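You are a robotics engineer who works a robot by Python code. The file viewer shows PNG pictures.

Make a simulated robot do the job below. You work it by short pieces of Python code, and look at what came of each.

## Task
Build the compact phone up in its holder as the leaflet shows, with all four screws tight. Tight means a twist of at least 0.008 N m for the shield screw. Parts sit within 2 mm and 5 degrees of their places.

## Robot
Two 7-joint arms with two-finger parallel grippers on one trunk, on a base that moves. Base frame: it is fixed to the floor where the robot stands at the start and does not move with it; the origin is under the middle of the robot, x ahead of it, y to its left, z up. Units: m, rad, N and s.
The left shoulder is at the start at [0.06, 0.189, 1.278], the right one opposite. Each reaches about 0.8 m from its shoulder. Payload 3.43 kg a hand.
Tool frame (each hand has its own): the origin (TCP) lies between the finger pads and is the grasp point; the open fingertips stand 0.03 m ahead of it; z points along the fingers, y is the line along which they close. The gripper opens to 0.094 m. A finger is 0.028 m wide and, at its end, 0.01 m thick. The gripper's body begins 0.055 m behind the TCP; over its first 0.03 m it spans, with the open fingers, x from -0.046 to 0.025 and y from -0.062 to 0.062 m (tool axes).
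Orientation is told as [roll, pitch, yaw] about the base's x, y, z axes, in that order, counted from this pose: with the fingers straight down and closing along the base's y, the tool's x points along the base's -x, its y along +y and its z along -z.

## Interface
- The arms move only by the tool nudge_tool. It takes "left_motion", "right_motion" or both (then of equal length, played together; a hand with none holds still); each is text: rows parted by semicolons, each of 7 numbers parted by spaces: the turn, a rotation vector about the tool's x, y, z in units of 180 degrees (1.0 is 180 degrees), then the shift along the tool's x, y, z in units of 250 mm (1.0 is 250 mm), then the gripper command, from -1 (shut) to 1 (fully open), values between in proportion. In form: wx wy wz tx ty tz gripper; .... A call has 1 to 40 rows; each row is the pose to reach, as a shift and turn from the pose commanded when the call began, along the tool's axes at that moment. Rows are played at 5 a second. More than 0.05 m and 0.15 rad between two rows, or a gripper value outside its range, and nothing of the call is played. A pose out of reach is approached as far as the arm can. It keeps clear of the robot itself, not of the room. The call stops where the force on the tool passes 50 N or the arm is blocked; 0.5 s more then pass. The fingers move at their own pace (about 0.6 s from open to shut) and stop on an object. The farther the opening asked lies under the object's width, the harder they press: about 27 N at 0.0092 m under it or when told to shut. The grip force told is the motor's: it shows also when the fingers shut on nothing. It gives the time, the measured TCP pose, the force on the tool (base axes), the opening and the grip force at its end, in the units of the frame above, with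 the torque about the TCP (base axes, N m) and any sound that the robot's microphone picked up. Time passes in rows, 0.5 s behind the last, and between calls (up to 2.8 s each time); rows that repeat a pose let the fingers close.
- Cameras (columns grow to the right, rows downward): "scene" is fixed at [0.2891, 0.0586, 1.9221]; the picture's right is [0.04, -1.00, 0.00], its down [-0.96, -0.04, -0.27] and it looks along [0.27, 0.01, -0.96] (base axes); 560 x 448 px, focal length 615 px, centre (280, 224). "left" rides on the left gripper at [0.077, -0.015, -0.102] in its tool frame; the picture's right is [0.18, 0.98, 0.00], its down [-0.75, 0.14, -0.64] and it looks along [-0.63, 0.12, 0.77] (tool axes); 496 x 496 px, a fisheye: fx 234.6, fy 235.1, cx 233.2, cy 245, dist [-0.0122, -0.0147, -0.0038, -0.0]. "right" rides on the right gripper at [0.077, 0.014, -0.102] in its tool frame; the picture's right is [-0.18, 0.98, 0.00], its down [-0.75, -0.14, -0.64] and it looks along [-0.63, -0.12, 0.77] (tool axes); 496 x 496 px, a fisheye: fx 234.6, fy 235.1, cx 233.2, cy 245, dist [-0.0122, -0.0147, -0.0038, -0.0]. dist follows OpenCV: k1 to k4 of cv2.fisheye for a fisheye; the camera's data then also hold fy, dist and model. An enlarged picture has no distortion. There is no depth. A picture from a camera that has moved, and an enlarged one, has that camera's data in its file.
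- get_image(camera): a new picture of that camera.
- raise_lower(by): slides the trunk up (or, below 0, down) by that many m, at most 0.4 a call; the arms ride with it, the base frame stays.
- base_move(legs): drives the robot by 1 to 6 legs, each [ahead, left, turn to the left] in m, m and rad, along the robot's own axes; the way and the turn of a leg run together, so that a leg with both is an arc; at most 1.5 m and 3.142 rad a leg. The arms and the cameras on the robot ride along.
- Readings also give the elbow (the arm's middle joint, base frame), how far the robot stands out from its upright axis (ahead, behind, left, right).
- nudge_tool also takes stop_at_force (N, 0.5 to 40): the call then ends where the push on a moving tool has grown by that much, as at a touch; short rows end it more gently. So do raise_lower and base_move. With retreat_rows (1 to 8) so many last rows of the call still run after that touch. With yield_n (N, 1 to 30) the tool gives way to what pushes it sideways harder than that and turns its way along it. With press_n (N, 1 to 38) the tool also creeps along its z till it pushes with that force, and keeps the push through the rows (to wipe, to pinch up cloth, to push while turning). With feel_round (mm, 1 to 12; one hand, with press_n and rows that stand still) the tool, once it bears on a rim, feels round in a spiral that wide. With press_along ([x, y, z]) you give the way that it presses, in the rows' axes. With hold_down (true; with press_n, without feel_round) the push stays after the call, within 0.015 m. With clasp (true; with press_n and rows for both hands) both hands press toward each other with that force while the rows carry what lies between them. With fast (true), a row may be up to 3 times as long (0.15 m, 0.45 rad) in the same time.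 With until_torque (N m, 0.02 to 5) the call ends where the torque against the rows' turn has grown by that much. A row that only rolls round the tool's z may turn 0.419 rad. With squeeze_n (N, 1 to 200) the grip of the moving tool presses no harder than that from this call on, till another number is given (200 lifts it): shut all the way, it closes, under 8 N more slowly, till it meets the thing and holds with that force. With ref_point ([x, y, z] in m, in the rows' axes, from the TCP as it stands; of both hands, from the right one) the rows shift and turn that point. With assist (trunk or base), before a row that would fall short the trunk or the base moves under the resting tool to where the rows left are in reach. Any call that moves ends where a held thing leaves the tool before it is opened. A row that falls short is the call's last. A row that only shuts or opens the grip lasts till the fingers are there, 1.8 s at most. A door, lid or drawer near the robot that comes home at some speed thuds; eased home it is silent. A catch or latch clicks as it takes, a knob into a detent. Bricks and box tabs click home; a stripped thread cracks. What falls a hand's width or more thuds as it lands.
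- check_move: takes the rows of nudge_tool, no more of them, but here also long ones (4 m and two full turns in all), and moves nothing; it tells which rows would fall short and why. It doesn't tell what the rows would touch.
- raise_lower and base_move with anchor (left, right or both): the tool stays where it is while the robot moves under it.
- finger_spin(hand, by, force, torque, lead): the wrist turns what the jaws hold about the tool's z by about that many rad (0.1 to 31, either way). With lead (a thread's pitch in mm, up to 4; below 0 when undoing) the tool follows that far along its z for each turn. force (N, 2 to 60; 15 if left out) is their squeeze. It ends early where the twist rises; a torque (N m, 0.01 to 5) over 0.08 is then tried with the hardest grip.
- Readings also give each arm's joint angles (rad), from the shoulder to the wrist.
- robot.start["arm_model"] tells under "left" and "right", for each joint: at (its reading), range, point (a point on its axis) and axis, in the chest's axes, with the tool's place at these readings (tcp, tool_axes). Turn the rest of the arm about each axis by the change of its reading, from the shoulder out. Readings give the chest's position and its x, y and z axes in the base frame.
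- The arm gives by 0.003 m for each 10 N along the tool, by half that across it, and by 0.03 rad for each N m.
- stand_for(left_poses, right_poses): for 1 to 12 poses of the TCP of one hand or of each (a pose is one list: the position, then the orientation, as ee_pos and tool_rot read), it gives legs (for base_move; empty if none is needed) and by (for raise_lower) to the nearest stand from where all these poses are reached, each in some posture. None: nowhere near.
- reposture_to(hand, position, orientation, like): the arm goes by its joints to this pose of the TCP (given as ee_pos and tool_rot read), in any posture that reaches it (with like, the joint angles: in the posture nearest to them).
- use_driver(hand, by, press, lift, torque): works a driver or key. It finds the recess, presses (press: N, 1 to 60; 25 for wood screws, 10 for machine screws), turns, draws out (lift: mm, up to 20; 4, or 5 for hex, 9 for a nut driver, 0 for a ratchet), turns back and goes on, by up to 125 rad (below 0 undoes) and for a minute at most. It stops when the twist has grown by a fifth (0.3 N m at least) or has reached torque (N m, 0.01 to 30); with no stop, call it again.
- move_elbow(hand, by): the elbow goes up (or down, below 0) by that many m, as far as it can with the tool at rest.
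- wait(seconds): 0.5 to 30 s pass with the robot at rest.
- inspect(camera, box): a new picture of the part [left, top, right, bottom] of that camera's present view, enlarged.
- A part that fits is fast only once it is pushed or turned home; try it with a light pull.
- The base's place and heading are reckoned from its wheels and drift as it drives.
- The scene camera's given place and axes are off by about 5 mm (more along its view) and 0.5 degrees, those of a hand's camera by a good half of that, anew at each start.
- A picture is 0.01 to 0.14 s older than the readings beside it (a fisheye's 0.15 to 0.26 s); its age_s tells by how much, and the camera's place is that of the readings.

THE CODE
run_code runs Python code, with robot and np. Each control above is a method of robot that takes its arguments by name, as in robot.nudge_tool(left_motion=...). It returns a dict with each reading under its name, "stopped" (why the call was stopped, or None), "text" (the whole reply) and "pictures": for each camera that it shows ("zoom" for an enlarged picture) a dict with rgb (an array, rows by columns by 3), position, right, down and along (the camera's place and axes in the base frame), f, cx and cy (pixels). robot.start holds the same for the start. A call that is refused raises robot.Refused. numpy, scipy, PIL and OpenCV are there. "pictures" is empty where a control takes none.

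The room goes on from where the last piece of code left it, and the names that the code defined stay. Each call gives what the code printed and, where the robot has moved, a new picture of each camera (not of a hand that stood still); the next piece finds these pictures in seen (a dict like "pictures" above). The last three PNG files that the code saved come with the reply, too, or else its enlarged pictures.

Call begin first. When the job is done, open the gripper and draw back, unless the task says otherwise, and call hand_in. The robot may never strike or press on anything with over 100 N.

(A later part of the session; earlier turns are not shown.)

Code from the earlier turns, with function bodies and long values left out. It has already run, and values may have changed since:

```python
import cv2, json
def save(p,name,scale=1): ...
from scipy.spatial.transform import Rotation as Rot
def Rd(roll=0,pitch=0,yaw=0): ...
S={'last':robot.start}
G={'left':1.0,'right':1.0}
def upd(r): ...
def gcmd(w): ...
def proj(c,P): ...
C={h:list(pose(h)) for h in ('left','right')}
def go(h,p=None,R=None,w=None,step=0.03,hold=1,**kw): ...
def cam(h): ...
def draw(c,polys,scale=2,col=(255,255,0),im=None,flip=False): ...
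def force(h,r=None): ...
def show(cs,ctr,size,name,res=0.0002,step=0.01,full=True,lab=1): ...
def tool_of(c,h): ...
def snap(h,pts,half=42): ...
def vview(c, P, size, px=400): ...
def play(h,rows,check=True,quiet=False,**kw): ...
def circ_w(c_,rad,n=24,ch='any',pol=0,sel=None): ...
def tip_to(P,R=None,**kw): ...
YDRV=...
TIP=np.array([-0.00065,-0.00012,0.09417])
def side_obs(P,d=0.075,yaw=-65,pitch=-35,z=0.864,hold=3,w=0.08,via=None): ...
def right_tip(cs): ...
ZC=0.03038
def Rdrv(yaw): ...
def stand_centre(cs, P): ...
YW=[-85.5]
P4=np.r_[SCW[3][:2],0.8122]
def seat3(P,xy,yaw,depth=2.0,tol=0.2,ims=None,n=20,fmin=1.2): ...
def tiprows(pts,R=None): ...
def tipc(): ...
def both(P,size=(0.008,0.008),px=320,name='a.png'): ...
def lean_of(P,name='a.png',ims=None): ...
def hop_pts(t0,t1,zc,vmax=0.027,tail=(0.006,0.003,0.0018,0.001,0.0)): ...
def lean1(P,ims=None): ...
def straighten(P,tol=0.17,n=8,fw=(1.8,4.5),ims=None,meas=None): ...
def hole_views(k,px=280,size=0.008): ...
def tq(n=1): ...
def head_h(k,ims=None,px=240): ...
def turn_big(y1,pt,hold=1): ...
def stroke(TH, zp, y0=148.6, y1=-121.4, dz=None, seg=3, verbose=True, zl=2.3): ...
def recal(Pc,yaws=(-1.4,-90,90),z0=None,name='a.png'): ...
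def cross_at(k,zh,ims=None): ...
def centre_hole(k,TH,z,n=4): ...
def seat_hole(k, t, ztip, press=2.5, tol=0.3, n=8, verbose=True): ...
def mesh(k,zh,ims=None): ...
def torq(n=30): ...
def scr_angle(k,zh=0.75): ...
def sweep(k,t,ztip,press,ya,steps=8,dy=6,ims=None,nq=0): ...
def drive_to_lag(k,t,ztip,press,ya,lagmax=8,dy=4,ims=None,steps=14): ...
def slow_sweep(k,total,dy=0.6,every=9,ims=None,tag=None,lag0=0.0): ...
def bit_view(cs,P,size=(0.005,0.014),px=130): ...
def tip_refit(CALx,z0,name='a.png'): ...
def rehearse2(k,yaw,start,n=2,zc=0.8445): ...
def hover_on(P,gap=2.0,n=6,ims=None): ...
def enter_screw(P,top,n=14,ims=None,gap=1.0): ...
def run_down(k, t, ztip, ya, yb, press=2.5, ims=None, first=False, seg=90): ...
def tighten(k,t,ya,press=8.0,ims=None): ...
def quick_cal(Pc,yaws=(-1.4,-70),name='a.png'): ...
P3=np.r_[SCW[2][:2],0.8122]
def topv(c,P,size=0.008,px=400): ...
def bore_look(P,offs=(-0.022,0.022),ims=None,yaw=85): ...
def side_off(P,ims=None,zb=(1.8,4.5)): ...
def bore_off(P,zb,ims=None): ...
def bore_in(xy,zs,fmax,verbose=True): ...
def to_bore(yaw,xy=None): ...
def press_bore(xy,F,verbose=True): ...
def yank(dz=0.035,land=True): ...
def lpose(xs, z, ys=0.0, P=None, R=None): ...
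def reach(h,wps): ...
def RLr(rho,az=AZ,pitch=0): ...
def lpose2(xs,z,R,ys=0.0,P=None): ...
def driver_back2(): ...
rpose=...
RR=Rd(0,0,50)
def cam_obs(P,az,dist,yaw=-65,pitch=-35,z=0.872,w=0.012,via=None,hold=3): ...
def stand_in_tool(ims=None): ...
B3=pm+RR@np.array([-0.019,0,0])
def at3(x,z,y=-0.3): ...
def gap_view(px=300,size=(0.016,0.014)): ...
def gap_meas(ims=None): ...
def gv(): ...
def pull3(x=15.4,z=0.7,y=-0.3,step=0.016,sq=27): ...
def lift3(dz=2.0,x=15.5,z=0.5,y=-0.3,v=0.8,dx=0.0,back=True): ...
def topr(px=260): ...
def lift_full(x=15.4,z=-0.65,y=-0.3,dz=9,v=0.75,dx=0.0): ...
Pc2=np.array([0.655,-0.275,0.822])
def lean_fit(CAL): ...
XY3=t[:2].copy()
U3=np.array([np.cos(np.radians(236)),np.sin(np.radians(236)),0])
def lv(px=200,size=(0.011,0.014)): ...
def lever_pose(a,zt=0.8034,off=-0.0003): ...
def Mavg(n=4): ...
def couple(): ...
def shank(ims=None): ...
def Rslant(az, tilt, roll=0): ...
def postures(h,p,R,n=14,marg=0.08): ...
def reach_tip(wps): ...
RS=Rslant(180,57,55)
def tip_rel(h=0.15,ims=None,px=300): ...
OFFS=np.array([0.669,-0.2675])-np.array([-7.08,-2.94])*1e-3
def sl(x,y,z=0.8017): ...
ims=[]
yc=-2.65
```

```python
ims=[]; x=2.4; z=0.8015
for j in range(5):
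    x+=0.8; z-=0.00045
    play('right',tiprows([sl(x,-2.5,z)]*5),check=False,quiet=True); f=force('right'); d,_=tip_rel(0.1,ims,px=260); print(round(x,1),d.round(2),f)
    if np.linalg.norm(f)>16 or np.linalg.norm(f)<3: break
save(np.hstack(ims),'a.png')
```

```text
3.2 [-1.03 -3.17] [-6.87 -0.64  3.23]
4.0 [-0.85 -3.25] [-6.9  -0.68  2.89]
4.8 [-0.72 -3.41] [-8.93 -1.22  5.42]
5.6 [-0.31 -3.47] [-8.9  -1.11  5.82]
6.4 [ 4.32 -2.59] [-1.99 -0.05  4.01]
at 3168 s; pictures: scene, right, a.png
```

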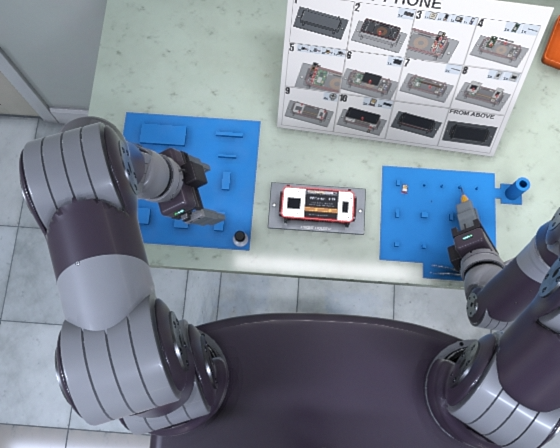

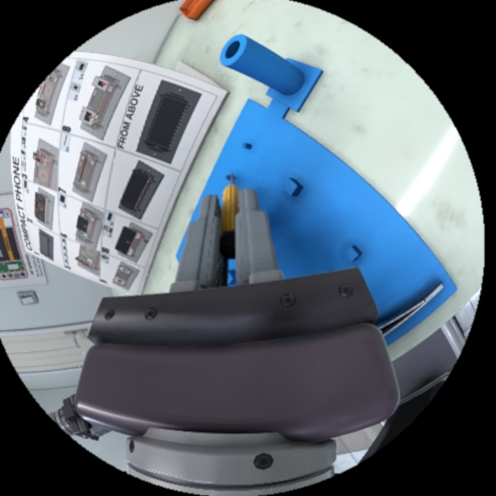

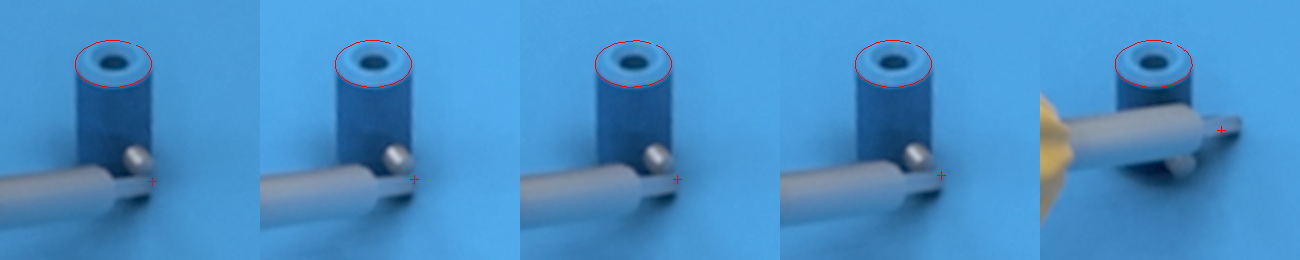

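```python
t=tipc(); play('right',tiprows([t+[-0.002,-0.001,0.004],t+[-0.006,-0.002,0.01],t+[-0.012,-0.002,0.02]]+[t+[-0.012,-0.002,0.02]]*3),check=False); ims=[]
a_=snap('right',[P3-[0,0,0.004],tipc()]); ims.append(vview(a_[:1],P3-[0,0,0.005],(0.014,0.014),300)['rgb']); t1,up=right_tip(a_); ims.append(np.array(draw(vview(a_[1:],t1,(0.02,0.02),300),[[t1]],1,(255,0,0))))
for t_,R in (([0.668,-0.262,0.84],Rslant(180,57,55)),([0.66,-0.26,0.85],Rslant(180,40,55)),([0.645,-0.25,0.86],Rslant(180,20,55)),([0.635,-0.24,0.865],Rdrv(125))):
    tip_to(t_,R,hold=0,quiet=True); print(S['last']['right_joint angles'])
YW[0]=125; save(np.hstack(ims),'a.png')
```

```text
right at [ 0.591  -0.2685  0.8704] [-51.8  29.2 110.2] err [ 1.  -0.6  1.6] [ 0.1 -0.  -0. ] F [0.0, 0.27, 0.08] w 0.0128 gf 27.0
[0.553, 0.464, 1.489, 1.58, -0.461, -1.347, -2.391]
[0.391, 0.222, 1.244, 1.869, -0.304, -0.885, -2.292]
[0.241, 0.182, 0.946, 1.923, -0.267, -0.267, -2.15]
[0.143, 0.801, -0.084, 2.215, -0.059, 0.199, -2.265]
at 3174 s; pictures: scene, right, a.png
```

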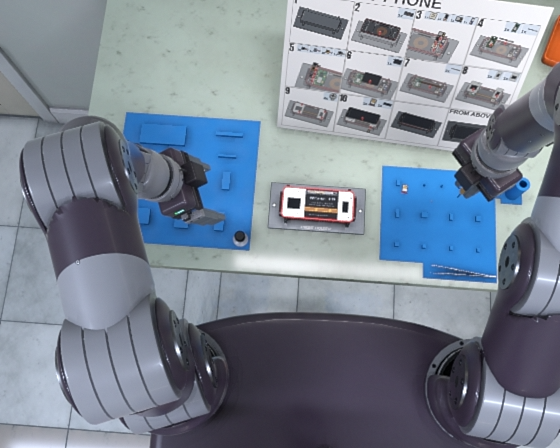

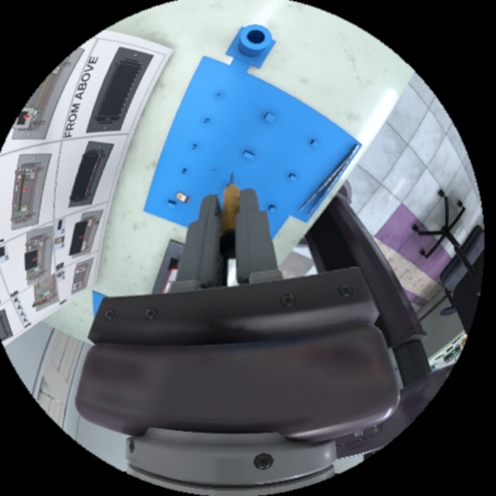

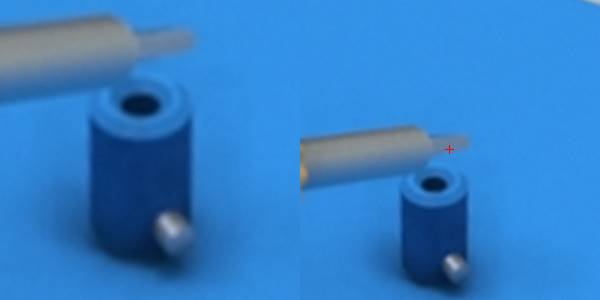

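```python
def recal_mat(Pc,guess=None,yaws=(-3,-60,50),name='b.png',d=0.09):
    if guess is not None: YDRV[3]-=(guess[0]-YDRV[0])/100; YDRV[:2]=guess; TIP[:]=YDRV[:3]*1e-3
    tip_to(Pc,Rdrv(YW[0]),hold=1,quiet=True); side_obs(Pc,d=d,via=0.905); CALx=[]
    for y_ in yaws:
        turn_big(y_,Pc,hold=4) if abs(y_-YW[0])>0.1 else go('right',hold=4,quiet=True)
        CALx.append((snap('right',[Pc]),snap('left',[Pc+[0,0,0.012]])))
    lean_fit(CALx); tip_refit(CALx,YDRV[2],name); print(YDRV[:5]); return CALx
turn_big(-3,tipc())
CALx=recal_mat(Pc2,guess=(0.8,-0.2),yaws=(-3,-60))
```

```text
x [ 0.    0.   -0.04  1.95 -0.01  0.89] inl [(32, 32), (41, 42)] sd [0.   0.   0.01 0.4  0.01 0.35]
[[ 0.99 -0.   94.5 ]
 [ 0.8  -0.25 94.5 ]]
left sees tip off by [-0.86  0.55 -2.29]
left sees tip off by [-0.09  0.74 -1.83]
[ 0.8956 -0.1294 94.5     0.0008  0.0018]
at 3189 s; pictures: scene, right, left, b.png
```

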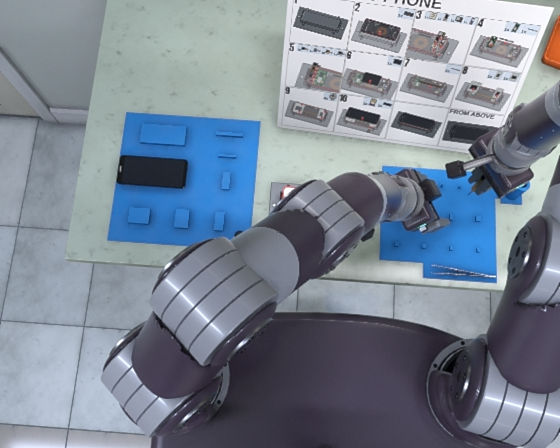

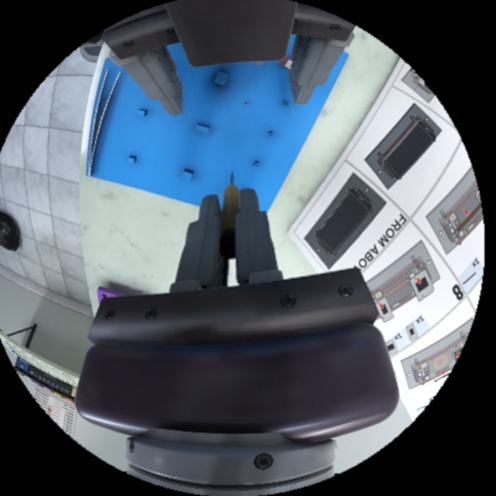

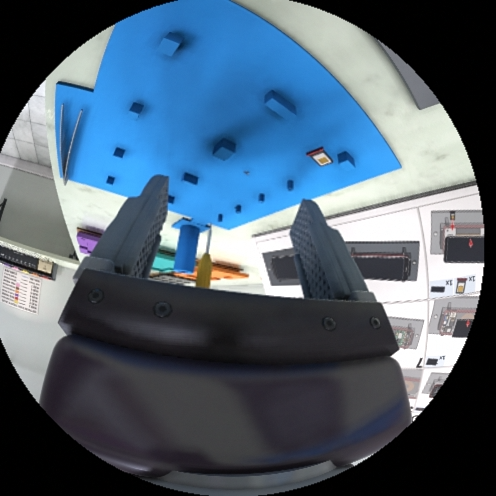

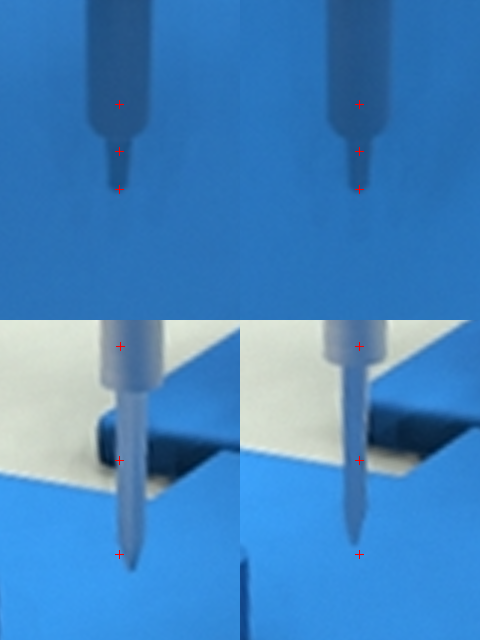

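```python
turn_big(-3,Pc2); tip_to([P4[0],P4[1],0.82],hold=0,quiet=True); side_obs(P4,d=0.085)
got=[]; t=np.r_[P4[:2]+(XY3-P3[:2]),0.8140]
for j in range(4):
    play('right',tiprows([t+[0,0,0.001]]*2+[t]*6),check=False,quiet=True); d=bore_off(P4,(4,6.5)); got.append(t[:2]-d); t[:2]=np.mean(got,0)
XY4=t[:2].copy(); print(XY4)
play('right',tiprows([np.r_[XY4,0.811],np.r_[XY4,0.809]]+[np.r_[XY4,0.807]]*3),check=False,quiet=True); ims=[]
def shaft_off(P,ims=None):
    # offset of the thick shaft from the stand's axis, from both cameras
    o=[];rv=[]
    for h in ('right','left'):
        cs=snap(h,[P+[0,0,0.004]]); v=vview(cs,P+[0,0,0.002],(0.010,0.026),250); im=np.float32(v['rgb']); mm=25.0; xs_=np.arange(250)+0.5; cs_=np.arange(125-55,125+55,0.25)
        def ctr(z0,z1,half,ch):
            r0=int(proj(v,P+[0,0,z1*1e-3])[1]); r1=int(proj(v,P+[0,0,z0*1e-3])[1]); pr=im[r0:r1].mean(0); g_=np.linalg.norm(np.gradient(cv2.GaussianBlur(pr[None],(0,0),1.5)[0],axis=0),axis=1)
            return (cs_[(np.interp(cs_-half*mm,xs_,g_)+np.interp(cs_+half*mm,xs_,g_)).argmax()]-125)/mm
        a=ctr(8.5,12,1.6,0); b=ctr(-6.5,-2.5,2.36,0); o.append(a-b); rv.append(v['right'][:2])
        if ims is not None and h=='left': ims.append(cv2.resize(v['rgb'],None,fx=0.6,fy=0.6))
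    return np.linalg.solve(np.array(rv),o)
for az in range(0,360,45):
    u=np.array([np.cos(np.radians(az)),np.sin(np.radians(az))]); play('right',tiprows([np.r_[XY4+u*0.0015,0.807]]*7),check=False,quiet=True)
    d=shaft_off(P4,ims); f=force('right'); print(az,d.round(2),'along %.2f'%(d@u),'F',f,'%.1f'%(f[:2]@u))
play('right',tiprows([np.r_[XY4,0.807]]*2+[np.r_[XY4,0.812],np.r_[XY4,0.82]]),check=False,quiet=True)
save(np.hstack(ims),'a.png')
```

```text
[ 0.6755 -0.2974]
0 [ 1.34 -2.16] along 1.34 F [-1.08 -0.29 -0.21] -1.1
45 [-1.26  3.47] along 1.56 F [-1.87 -1.88  0.08] -2.7
90 [ 1.19 -2.12] along -2.12 F [ 0.72 -2.3   0.03] -2.3
135 [ 0.32 -0.96] along -0.91 F [ 1.61 -0.72  0.22] -1.6
180 [ 0.33 -1.61] along -0.33 F [ 1.66 -0.36  0.39] -1.7
225 [-0.37 -0.24] along 0.43 F [ 0.92  1.13 -0.03] -1.4
270 [ 0.72 -1.77] along 1.77 F [-0.55  1.78 -0.54] -1.8
315 [ 0.14 -0.2 ] along 0.24 F [-1.65  0.27  0.3 ] -1.4
at 3214 s; pictures: scene, right, left, a.png
```

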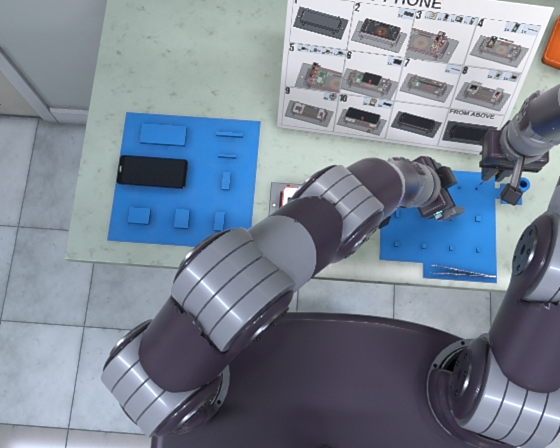

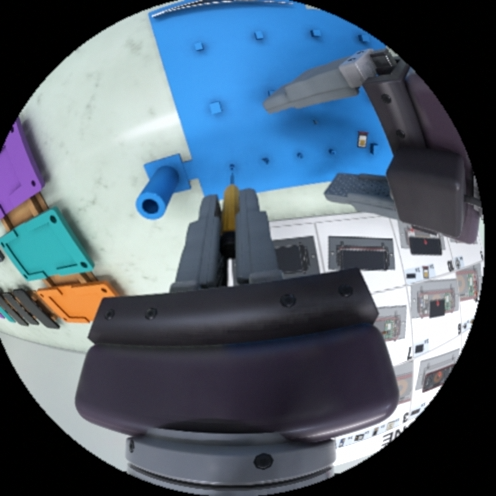

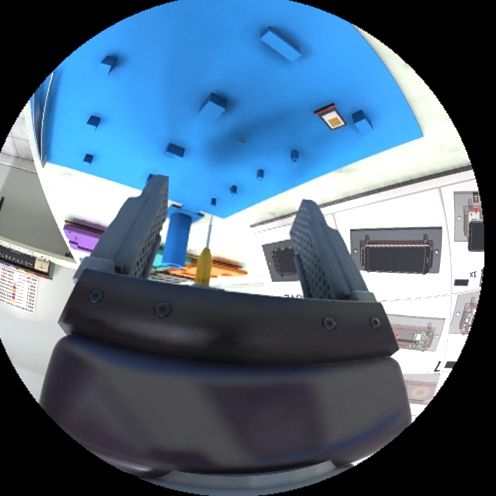

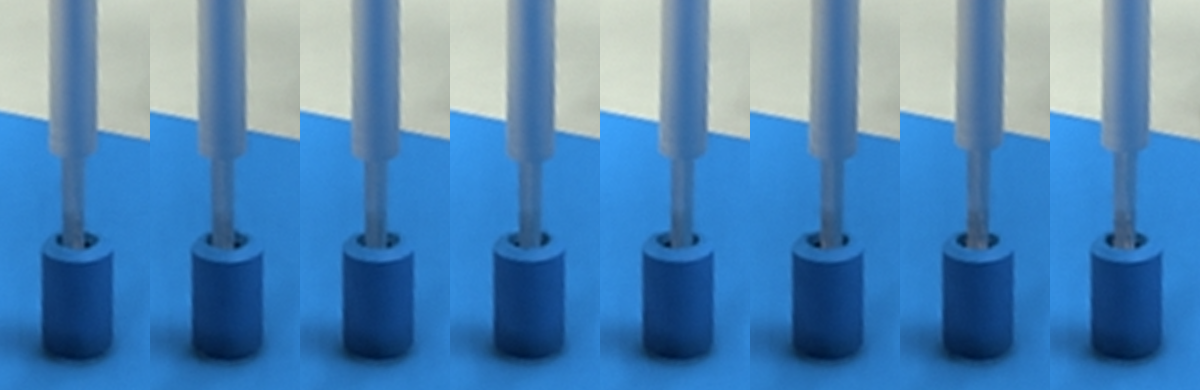

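```python
side_obs(P4,d=0.115,z=0.862)
def lever_pose2(xy,a,zt,off=0.0,u=None,yaw=-3,zp=0.8075):
    u=U3 if u is None else u; ax_=np.cross(u,[0,0,1.]); Rr=Rot.from_rotvec(ax_*np.radians(a)).as_matrix(); piv=np.r_[xy+u[:2]*off,zp]; tip=piv+Rr@np.array([0,0,zt-zp]); R=Rr@Rdrv(yaw)
    return tip-R@TIP,R,-1.0
def couple2(xy,n=8,u=None):
    u=U3 if u is None else u; ax_=np.cross(u,[0,0,1.]); M=[];F=[]
    for _ in range(n): r=upd(robot.wait(seconds=0.5)); M.append(r['right_wrist_torque']); F.append(r['right_mean force'])
    F=np.mean(F,0); rm=np.r_[xy,0.8075]-C['right'][0]; return (np.mean(M,0)-np.cross(rm,F))@ax_,F
def lv2(P,px=200,size=(0.011,0.016)):
    Pq=P-[0,0,0.003]+U3*0.001; b_=snap('left',[Pq]); return np.uint8(255*(vview(b_,Pq,size,px)['rgb']/255.)**0.7)
play('right',tiprows([np.r_[XY4,0.815]]*3+[np.r_[XY4,0.811],np.r_[XY4,0.808],np.r_[XY4,0.805]]+[np.r_[XY4,0.8036]]*3),check=False,quiet=True); ims=[]
for a in (0,8,15,22):
    play('right',[lever_pose2(XY4,a,0.8036)]*6 if a==0 else [lever_pose2(XY4,a-3.5,0.8036)]+[lever_pose2(XY4,a,0.8036)]*6,check=False,quiet=True); c_,F=couple2(XY4,6); print(a,'couple %.3f'%c_,F.round(2)); ims.append(lv2(P4))
    if abs(c_)>0.15 or np.linalg.norm(F)>10: break
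play('right',[lever_pose2(XY4,a_,0.8038) for a_ in np.arange(a,-1,-4)]+[lever_pose2(XY4,0,z) for z in (0.8038,0.807,0.811,0.818)],check=False,quiet=True)
save(np.hstack(ims),'a.png')
```

```text
0 couple 0.001 [ 0.1  -0.42 -0.49]
8 couple -0.001 [-0.58 -0.42  0.43]
15 couple -0.104 [-0.67 -0.91  1.49]
22 couple -0.125 [-0.03 -0.38  6.22]
at 3237 s; pictures: scene, left, a.png
```

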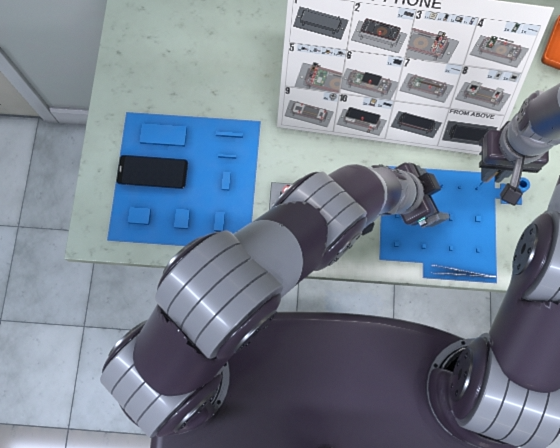

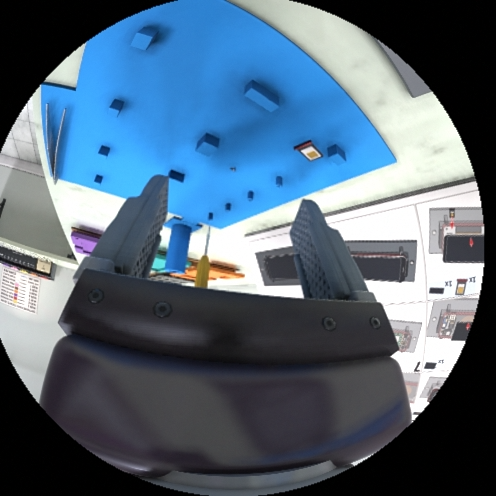

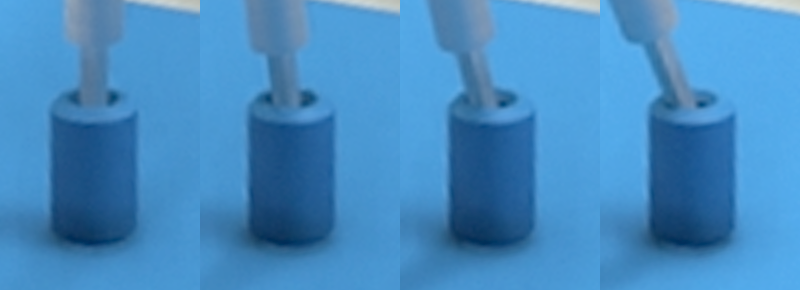

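```python
side_obs(P3,d=0.16,z=0.90)
tip_to([0.66,-0.29,0.835],Rdrv(-3),hold=0,quiet=True); tip_to([0.575,-0.275,0.83],hold=4,quiet=True)
pts=[[0.515,y_,0.806] for y_ in (-0.33,-0.28,-0.23)]
V=snap('right',pts,half=50); show(V,[0.515,-0.275,0.806],np.array([0.05,0.16]),'a.png',res=0.00012,full=False)
b_=snap('left',[[0.515,-0.27,0.806]],half=50); save(vview(b_,[0.515,-0.275,0.806],(0.12,0.06),1000)['rgb'],'b.png')
```

```text
at 3241 s; pictures: scene, right, left, a.png, b.png
```

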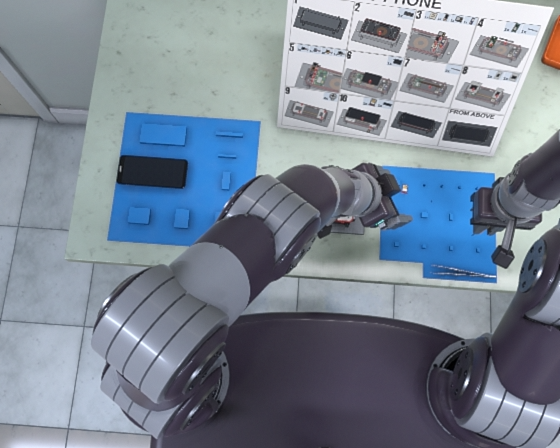

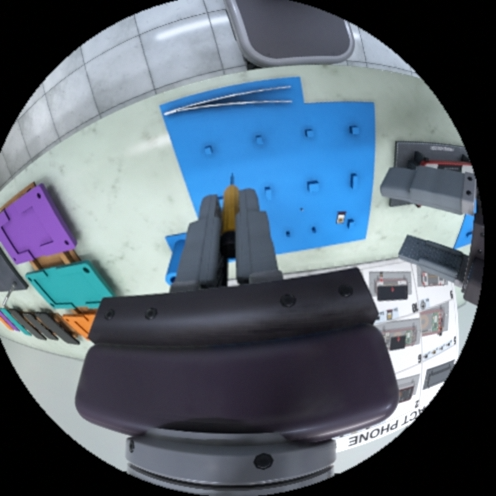

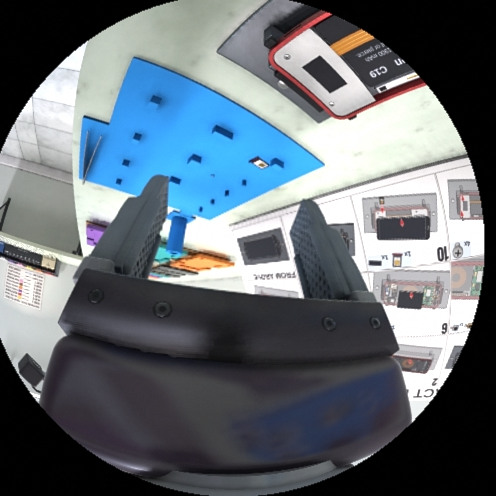

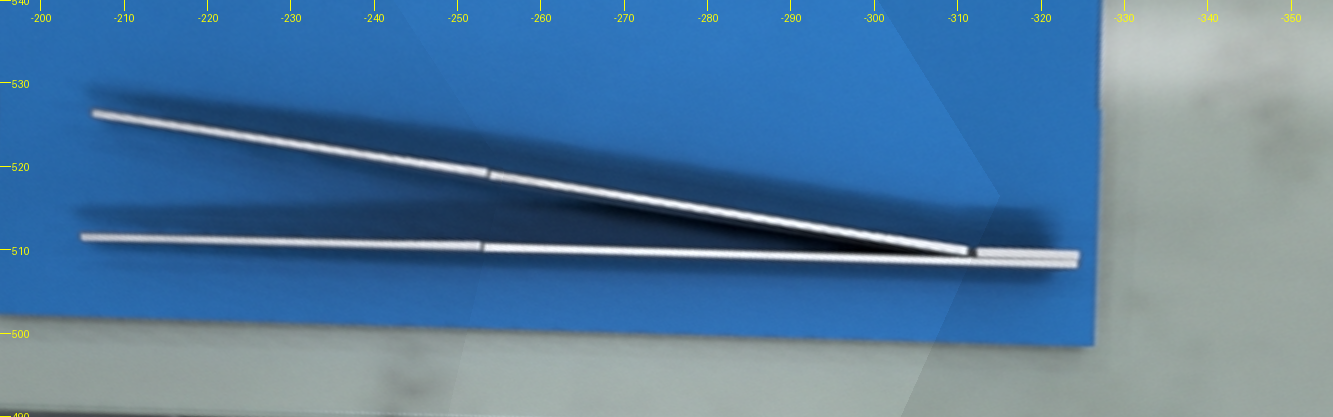

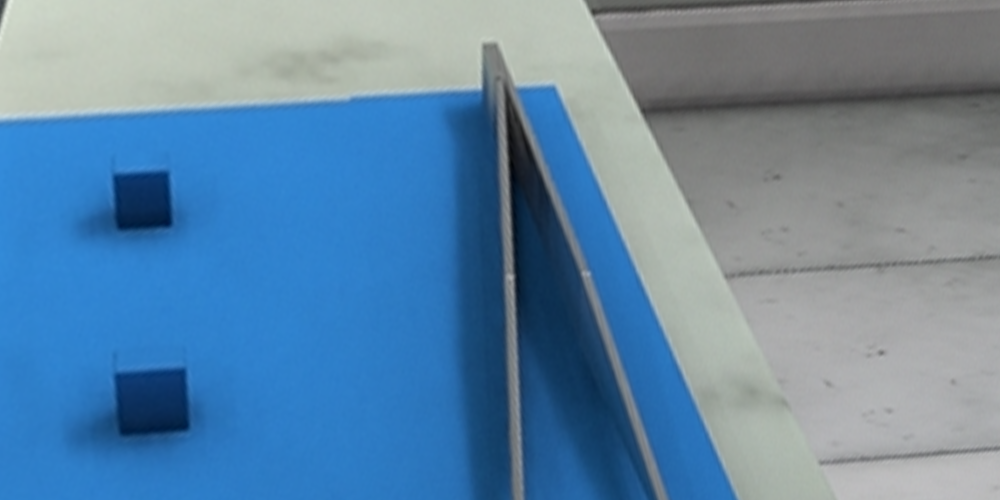

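```python
tip_to([0.60,-0.29,0.885],hold=0,quiet=True)
ok=driver_back2(); print(ok)
go('right',[0.65,-0.29,0.975],Rd(0,0,10),hold=0,quiet=True)
go('right',rpose(-22,50,RR,P3),RR,w=0.022,hold=0,quiet=True)
go('right',at3(19,11,0),hold=2,step=0.012,quiet=True)
cam_obs(P3,138,0.20)
got=[]; pm=at3(19,11,0)
for j in range(4):
    play('right',[(pm+[0,0,0.001],RR,G['right'])]*2+[(pm,RR,G['right'])]*6,check=False,quiet=True); q=stand_in_tool(); print(q.round(2)); got.append(pm+RR@np.r_[q[0]+19,q[1],0]*1e-3); pm=np.mean(got,0)
B3n=pm+RR@np.array([-0.019,0,0]); print(B3n-B3); B3=(B3+B3n)/2
save(np.hstack([topr(330),gv()]),'a.png')
```

```text
0.835 [ 0.17  0.13 -0.25]
0.827 [ 0.21 -0.33 -0.17]
0.819 [-0.29 -0.1  -0.28]
0.811 [ 0.04 -0.23  0.02]
0.807 [ 0.02 -0.03 -0.21]
0.8053 [-0.1   0.03 -0.52]
0.8043 [ 0.15 -0.05 -0.47]
0.8035 [ 0.04 -0.17  0.09]
right at [ 0.6703 -0.3634  0.898 ] [  0.1   0.  -35.5] err [-1.2 -1.2  0.2] [0.1 0.2 0.1] F [-0.16, 0.02, -0.12] w 0.0298 gf 0.0
True
left tcp [ 0.589 -0.227  0.872] cam [ 0.529 -0.131  0.909]
[-17.9   -0.45   3.76]
[-19.63   0.39   4.72]
[-19.69   0.39   4.8 ]
[-19.73   0.15   4.78]
[-0.0002 -0.0003 -0.    ]
at 3273 s; pictures: scene, right, left, a.png
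```

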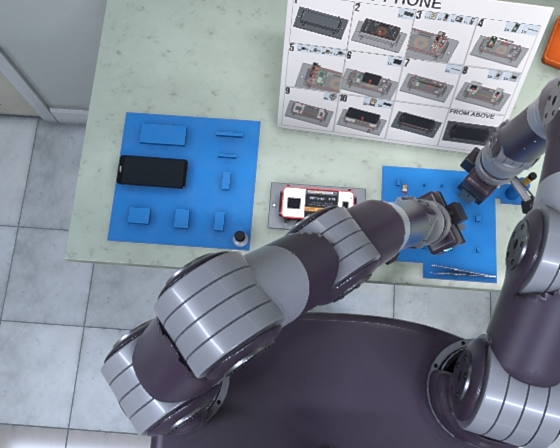

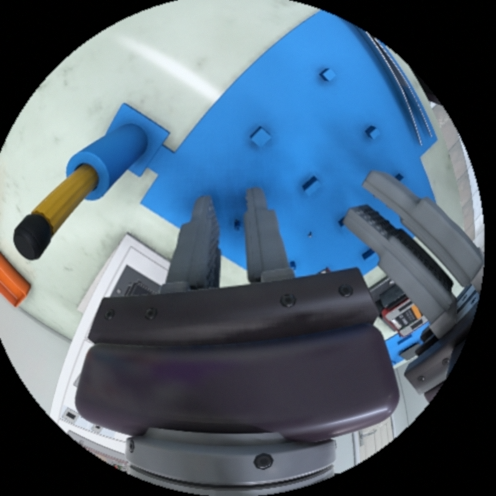

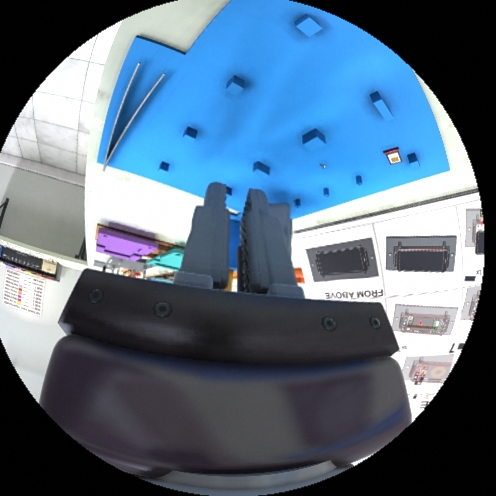

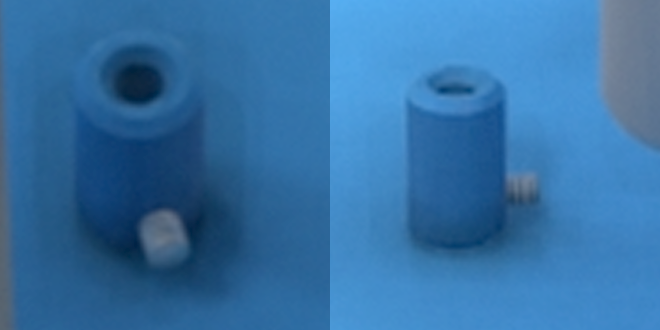

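```python
g_=gcmd(0.0098); play('right',[(C['right'][0],RR,g_)]*3,check=False,quiet=True,squeeze_n=200)
go('right',at3(19,1.5),hold=2,quiet=True,check=False,step=0.004); zz=[]
for z in (0.0,-0.6,-1.2,-1.8,-2.4,-3.0):
    play('right',[(at3(19,z),RR,g_)]*5,check=False,quiet=True); f=force('right'); print(z,f)
    if f[2]>0.8: zz.append(z+f[2]/3.3)
    if f[2]>2.0: break
zc=np.mean(zz); print('contact',zc)
def pinch(x,z,y):
    play('right',[(at3(16.5,z+0.4,y),RR,g_)]*2+[(at3(x,z,y),RR,g_)]*5,check=False,quiet=True,squeeze_n=200); f0=force('right')@RR
    r=play('right',[(C['right'][0],RR,-1.0)]*4,check=False,quiet=True); f=force('right')@RR; print('x',x,'y',y,'open',f0.round(1),'shut',f.round(1),r['right_gripper_width']); return f
def unpinch(): play('right',[(C['right'][0],RR,g_)]*3,check=False,quiet=True)
res=[]
for y in (-0.9,-0.3,0.3):
    res.append(pinch(15.5,zc+0.25,y)); unpinch()
save(gv(),'a.png')
```

```text
0.0 [ 0.06 -0.3   0.03]
-0.6 [ 0.15  0.18 -0.12]
-1.2 [-0.04 -0.02 -0.3 ]
-1.8 [-0.21 -0.26  0.11]
-2.4 [-0.06  0.05 -0.09]
-3.0 [ 0.17 -0.16  1.89]
contact -2.4272727272727272
x 15.5 y -0.9 open [-0.2  0.4 -0.2] shut [ 1.1  0.3 -0.6] 0.0
x 15.5 y -0.3 open [-0.3  0.   0.1] shut [ 0.9 -0.7 -0.7] 0.0
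x 15.5 y 0.3 open [-0.1  0.1 -0.2] shut [ 1.6 -2.1 -1.3] 0.0
at 3293 s; pictures: scene, right, a.png
```

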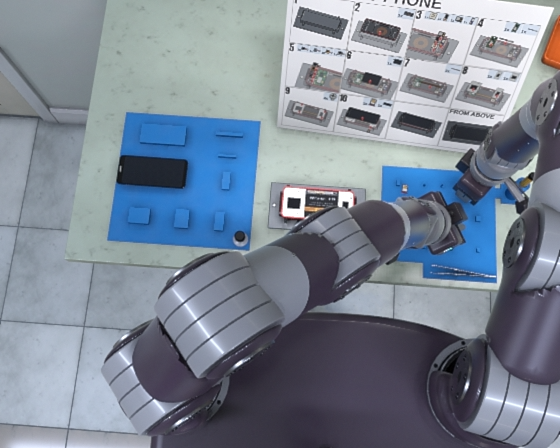

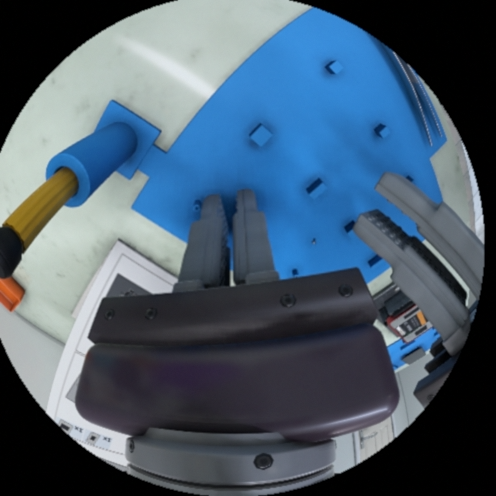

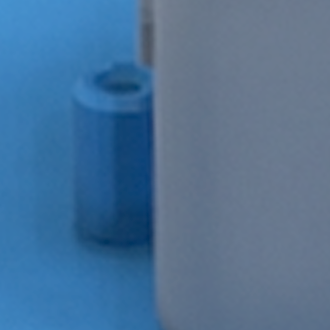

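```python
pinch(15.3,zc+0.2,-0.75); ims=[gv()]
for i in range(1,9):
    r=play('right',[(at3(15.3,zc+0.2+0.6*i,-0.75),RR,-1.0)]*4,check=False,quiet=True); print('%.1f'%(0.6*i),(force('right')@RR).round(1))
ims.append(gv()); unpinch(); play('right',[(C['right'][0]+RR[:,0]*0.006,RR,g_)]*4,check=False,quiet=True); ims.append(gv())
save(np.hstack(ims),'a.png')
```

```text
x 15.3 y -0.75 open [-0.1 -0.1 -0.4] shut [ 1.  -0.8 -1.3] 0.0
0.6 [ 0.6 -0.4 -0.4]
1.2 [ 0.2 -1.   1.9]
1.8 [1.7 0.6 1.5]
2.4 [ 0.2 -0.1 -0.6]
3.0 [ 1.7 -0.   1.5]
3.6 [2.7 0.8 1.6]
4.2 [2.3 0.7 1.9]
4.8 [ 1.1 -0.3  0.6]
at 3305 s; pictures: scene, right, a.png
```

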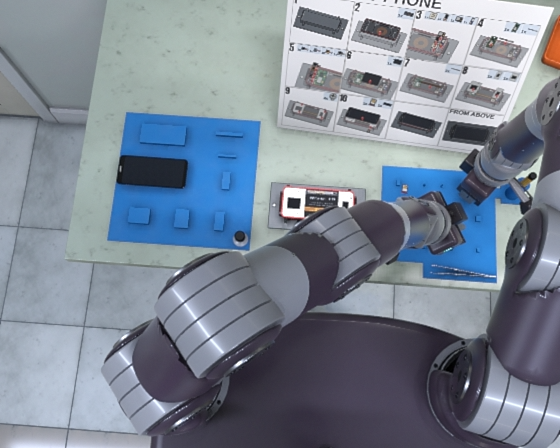

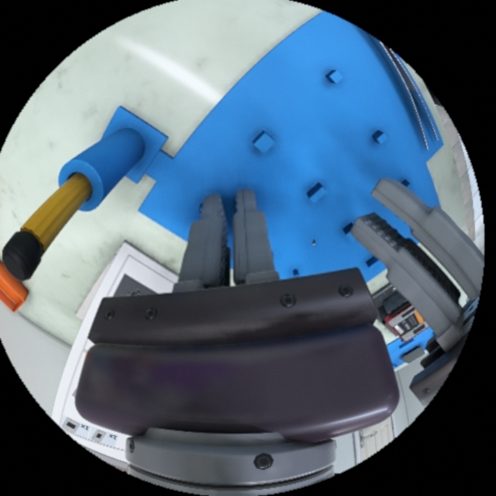

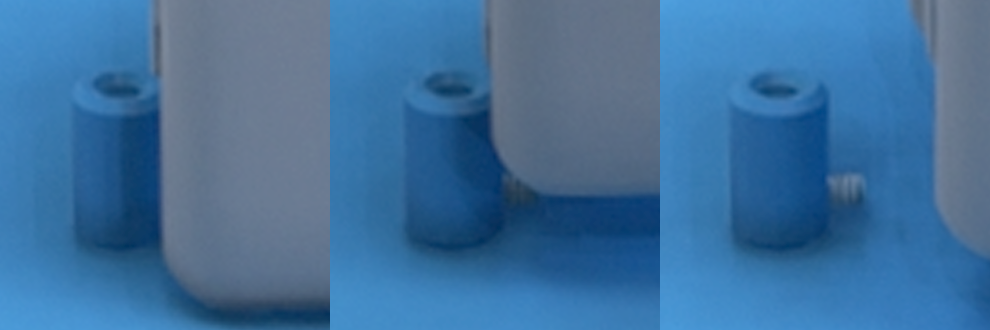

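```python
go('right',at3(24,25),hold=0,quiet=True,step=0.01); go('right',[0.62,-0.29,0.90],Rd(0,0,0),w=0.03,hold=0,quiet=True)
TW=np.array([0.519,-0.206,0.8085])
go('left',np.r_[C['left'][0][:2],0.90],hold=0,quiet=True)
try:
    cam_obs(TW,55,0.15,yaw=-115,pitch=-35,z=0.87,w=0.08)
except RuntimeError as e: print(e)
b_=snap('left',[TW+[0,-0.012,0],TW+[0,-0.05,0]]); 
save(vview(b_[:1],TW+[0,-0.008,0],(0.04,0.02),1000)['rgb'],'a.png'); save(vview(b_[1:],TW+[0,-0.045,0],(0.09,0.04),1000)['rgb'],'b.png')
```

```text
left tcp [ 0.57  -0.191  0.87 ] cam [ 0.605 -0.083  0.907]
at 3312 s; pictures: scene, right, left, a.png, b.png
```

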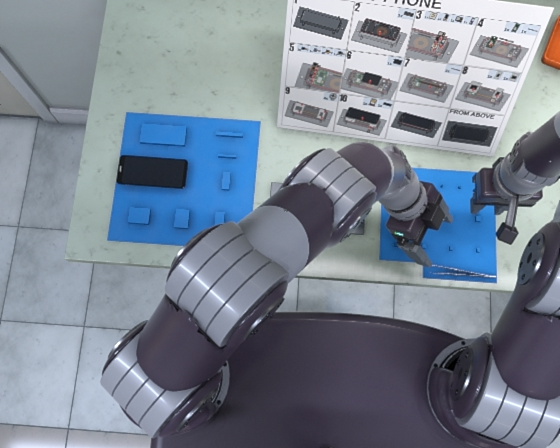

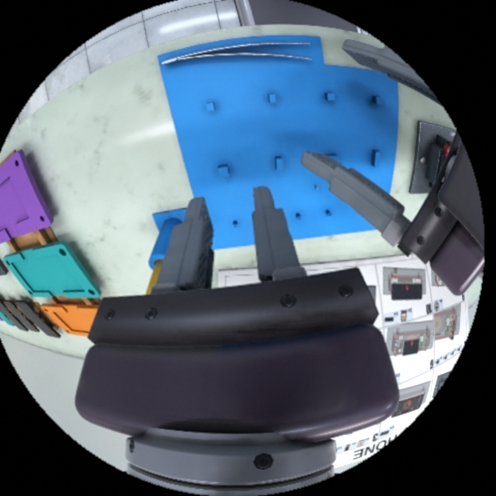

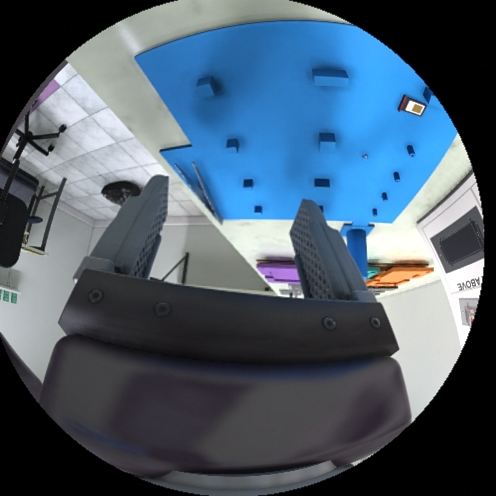

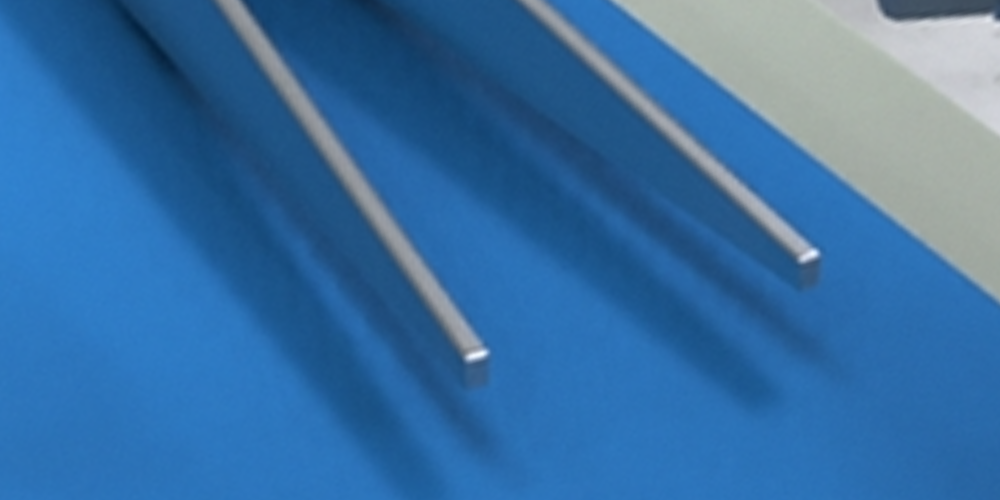

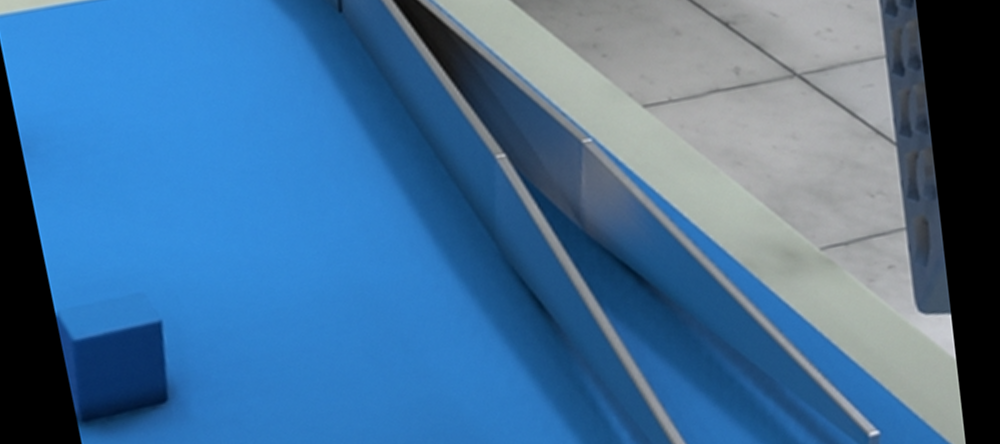

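```python
go('left',np.r_[C['left'][0][:2],0.91],hold=0,quiet=True); go('left',[0.60,0.05,0.93],Rd(0,-35,-70),hold=0,quiet=True)
GT=np.array([0.5172,-0.2272]); RT=Rd(0,4.4,-94.8)
def twp(z,dx=0,dy=0): return np.r_[GT,0.8035+z*1e-3]+RT@np.array([dx*1e-3,dy*1e-3,-ZC])
go('right',twp(45),RT,w=0.028,hold=0,quiet=True); go('right',twp(13),hold=4,step=0.012)
a_=snap('right',[TW]); p,R=tool_of(a_[0],'right'); v=vview(a_,TW,(0.04,0.04),600)
lines=[[p+R@np.array([x*1e-3,y*1e-3,ZC+0.0077]) for x in (13.3,21,25)] for y in (-7.4,0,7.4)]+[[p+R@np.array([0.021,y*1e-3,ZC+0.0077]) for y in (-9,9)]]
save(np.array(draw(v,lines,1,(255,0,0))),'a.png'); print(S['last']['right_joint angles'])
```

```text
right at [ 0.517  -0.2295  0.8468] [  0.    4.4 -94.8] err [0.3 0.2 0.7] [ 0.  -0.1 -0. ] F [0.03, -0.07, -0.26] w 0.0285 gf 0.0
[0.253, 0.169, 1.522, 1.431, 1.196, 0.08, 0.204]
at 3321 s; pictures: scene, right, left, a.png
```

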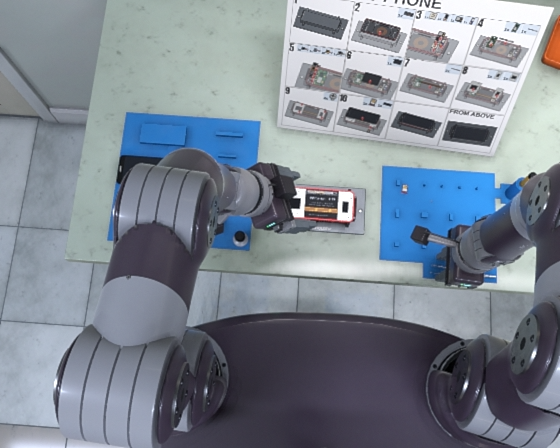

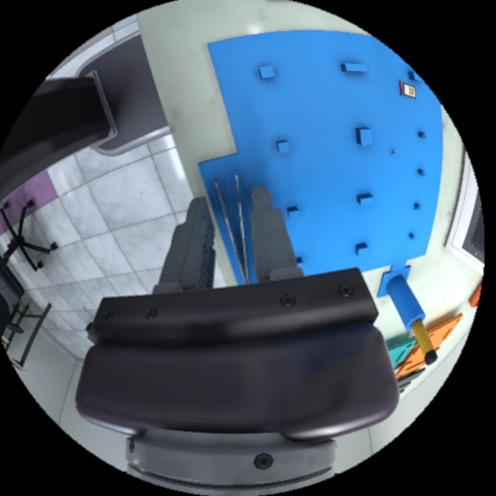

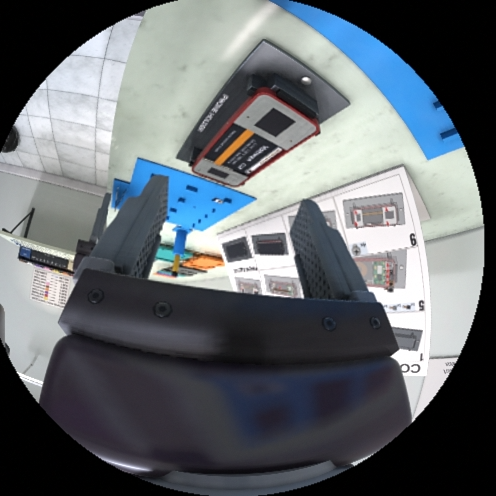

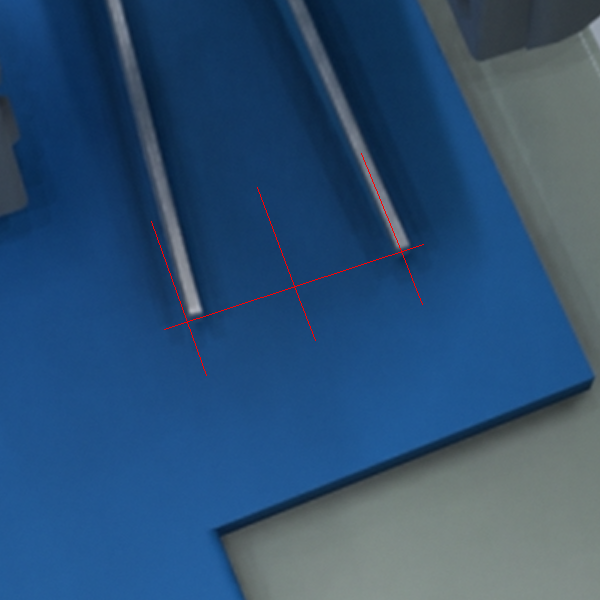

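```python
go('right',twp(3.5),hold=2,step=0.004,quiet=True); zz=[]
for z in (2.0,1.3,0.6,-0.1,-0.8,-1.5,-2.2):
    play('right',[(twp(z),RT,G['right'])]*5,check=False,quiet=True); f=force('right'); print(z,f)
    if f[2]>0.8: zz.append(z+f[2]/3.3)
    if f[2]>1.5: break
ztw=np.mean(zz)+0.3; TW_HOME=(twp(ztw),RT.copy())
play('right',[(twp(ztw),RT,G['right'])]*4,check=False,quiet=True)
play('right',[(twp(ztw),RT,gcmd(w_)) for w_ in (0.02,0.016,0.012,0.0098,0.0098)],check=False,quiet=True,squeeze_n=200)
play('right',[(twp(ztw),RT,-1.0)]*5,check=False)
go('right',twp(ztw+5),step=0.003,hold=0,quiet=True,check=False); go('right',twp(30),step=0.01,hold=4)
p,R=C['right']; Tt=p+R@np.array([0.021,0,ZC-0.0035]); a_=snap('right',[Tt]); p,R=tool_of(a_[0],'right')
lines=[[p+R@np.array([x*1e-3,0,ZC-0.0035]) for x in (13.3,21)],[p+R@np.array([0.021,y*1e-3,ZC-0.0035]) for y in (-3,3)]]
save(np.array(draw(vview(a_,Tt,(0.03,0.03),500),lines,1,(255,0,0))),'a.png')
```

```text
2.0 [-0.12  0.18 -0.28]
1.3 [-0.06  0.02 -0.15]
0.6 [ 0.05  0.23 -0.03]
-0.1 [-0.07  0.16 -0.08]
-0.8 [-0.02 -0.08 -0.13]
-1.5 [0.17 0.08 1.02]
-2.2 [-0.68  0.36  2.92]
NOTE ['heard: click']
right at [ 0.517  -0.2295  0.8328] [  0.    4.4 -94.8] err [0.7 0.4 1.1] [0.  0.1 0.1] F [0.23, 0.07, -0.04] w 0.0012 gf 17.3
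right at [ 0.517  -0.2295  0.8638] [  0.    4.4 -94.8] err [0.2 0.4 2.1] [0.  0.1 0.1] F [-0.06, 0.26, 0.26] w 0.0012 gf 17.0
at 3336 s; pictures: scene, right, a.png
```

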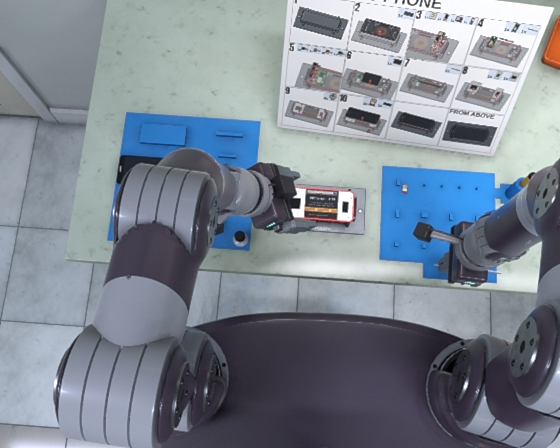

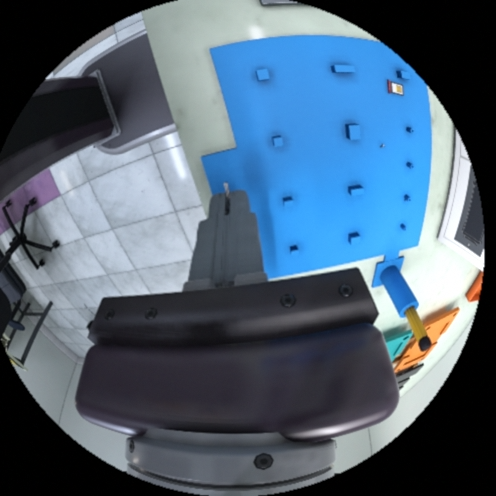

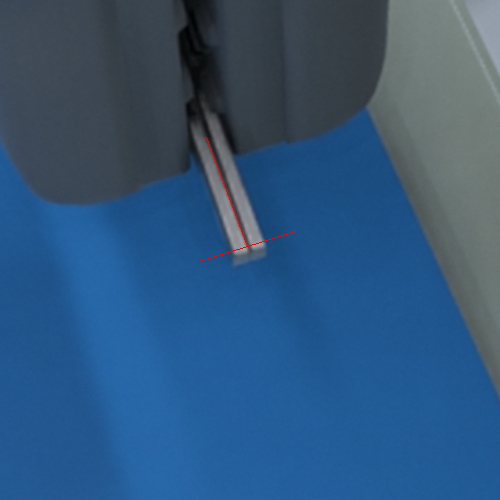

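```python
import inspect as _ins
cs=cam('scene'); cr=cam('right'); cl=cam('left')
save(cs['rgb'],'a.png',2); save(np.ascontiguousarray(cr['rgb'][::-1,::-1]),'b.png',2); save(np.ascontiguousarray(cl['rgb'][::-1,::-1]),'c.png',2)
print(C, G, TW_HOME)
```

```text
{'left': [array([0.6 , 0.05, 0.93]), array([[-0.2802,  0.9397,  0.1962],
       [ 0.7698,  0.342 , -0.539 ],
       [-0.5736,  0.    , -0.8192]])], 'right': [array([ 0.517 , -0.2295,  0.8638]), array([[ 0.0834,  0.9965,  0.0064],
       [ 0.9936, -0.0837,  0.0764],
       [ 0.0767,  0.    , -0.9971]])]} {'left': 0.7021276595744681, 'right': -1.0} (array([ 0.517 , -0.2295,  0.8328]), array([[ 0.0834,  0.9965,  0.0064],
       [ 0.9936, -0.0837,  0.0764],
       [ 0.0767,  0.    , -0.9971]]))
at 3336 s; pictures: a.png, b.png, c.png
```

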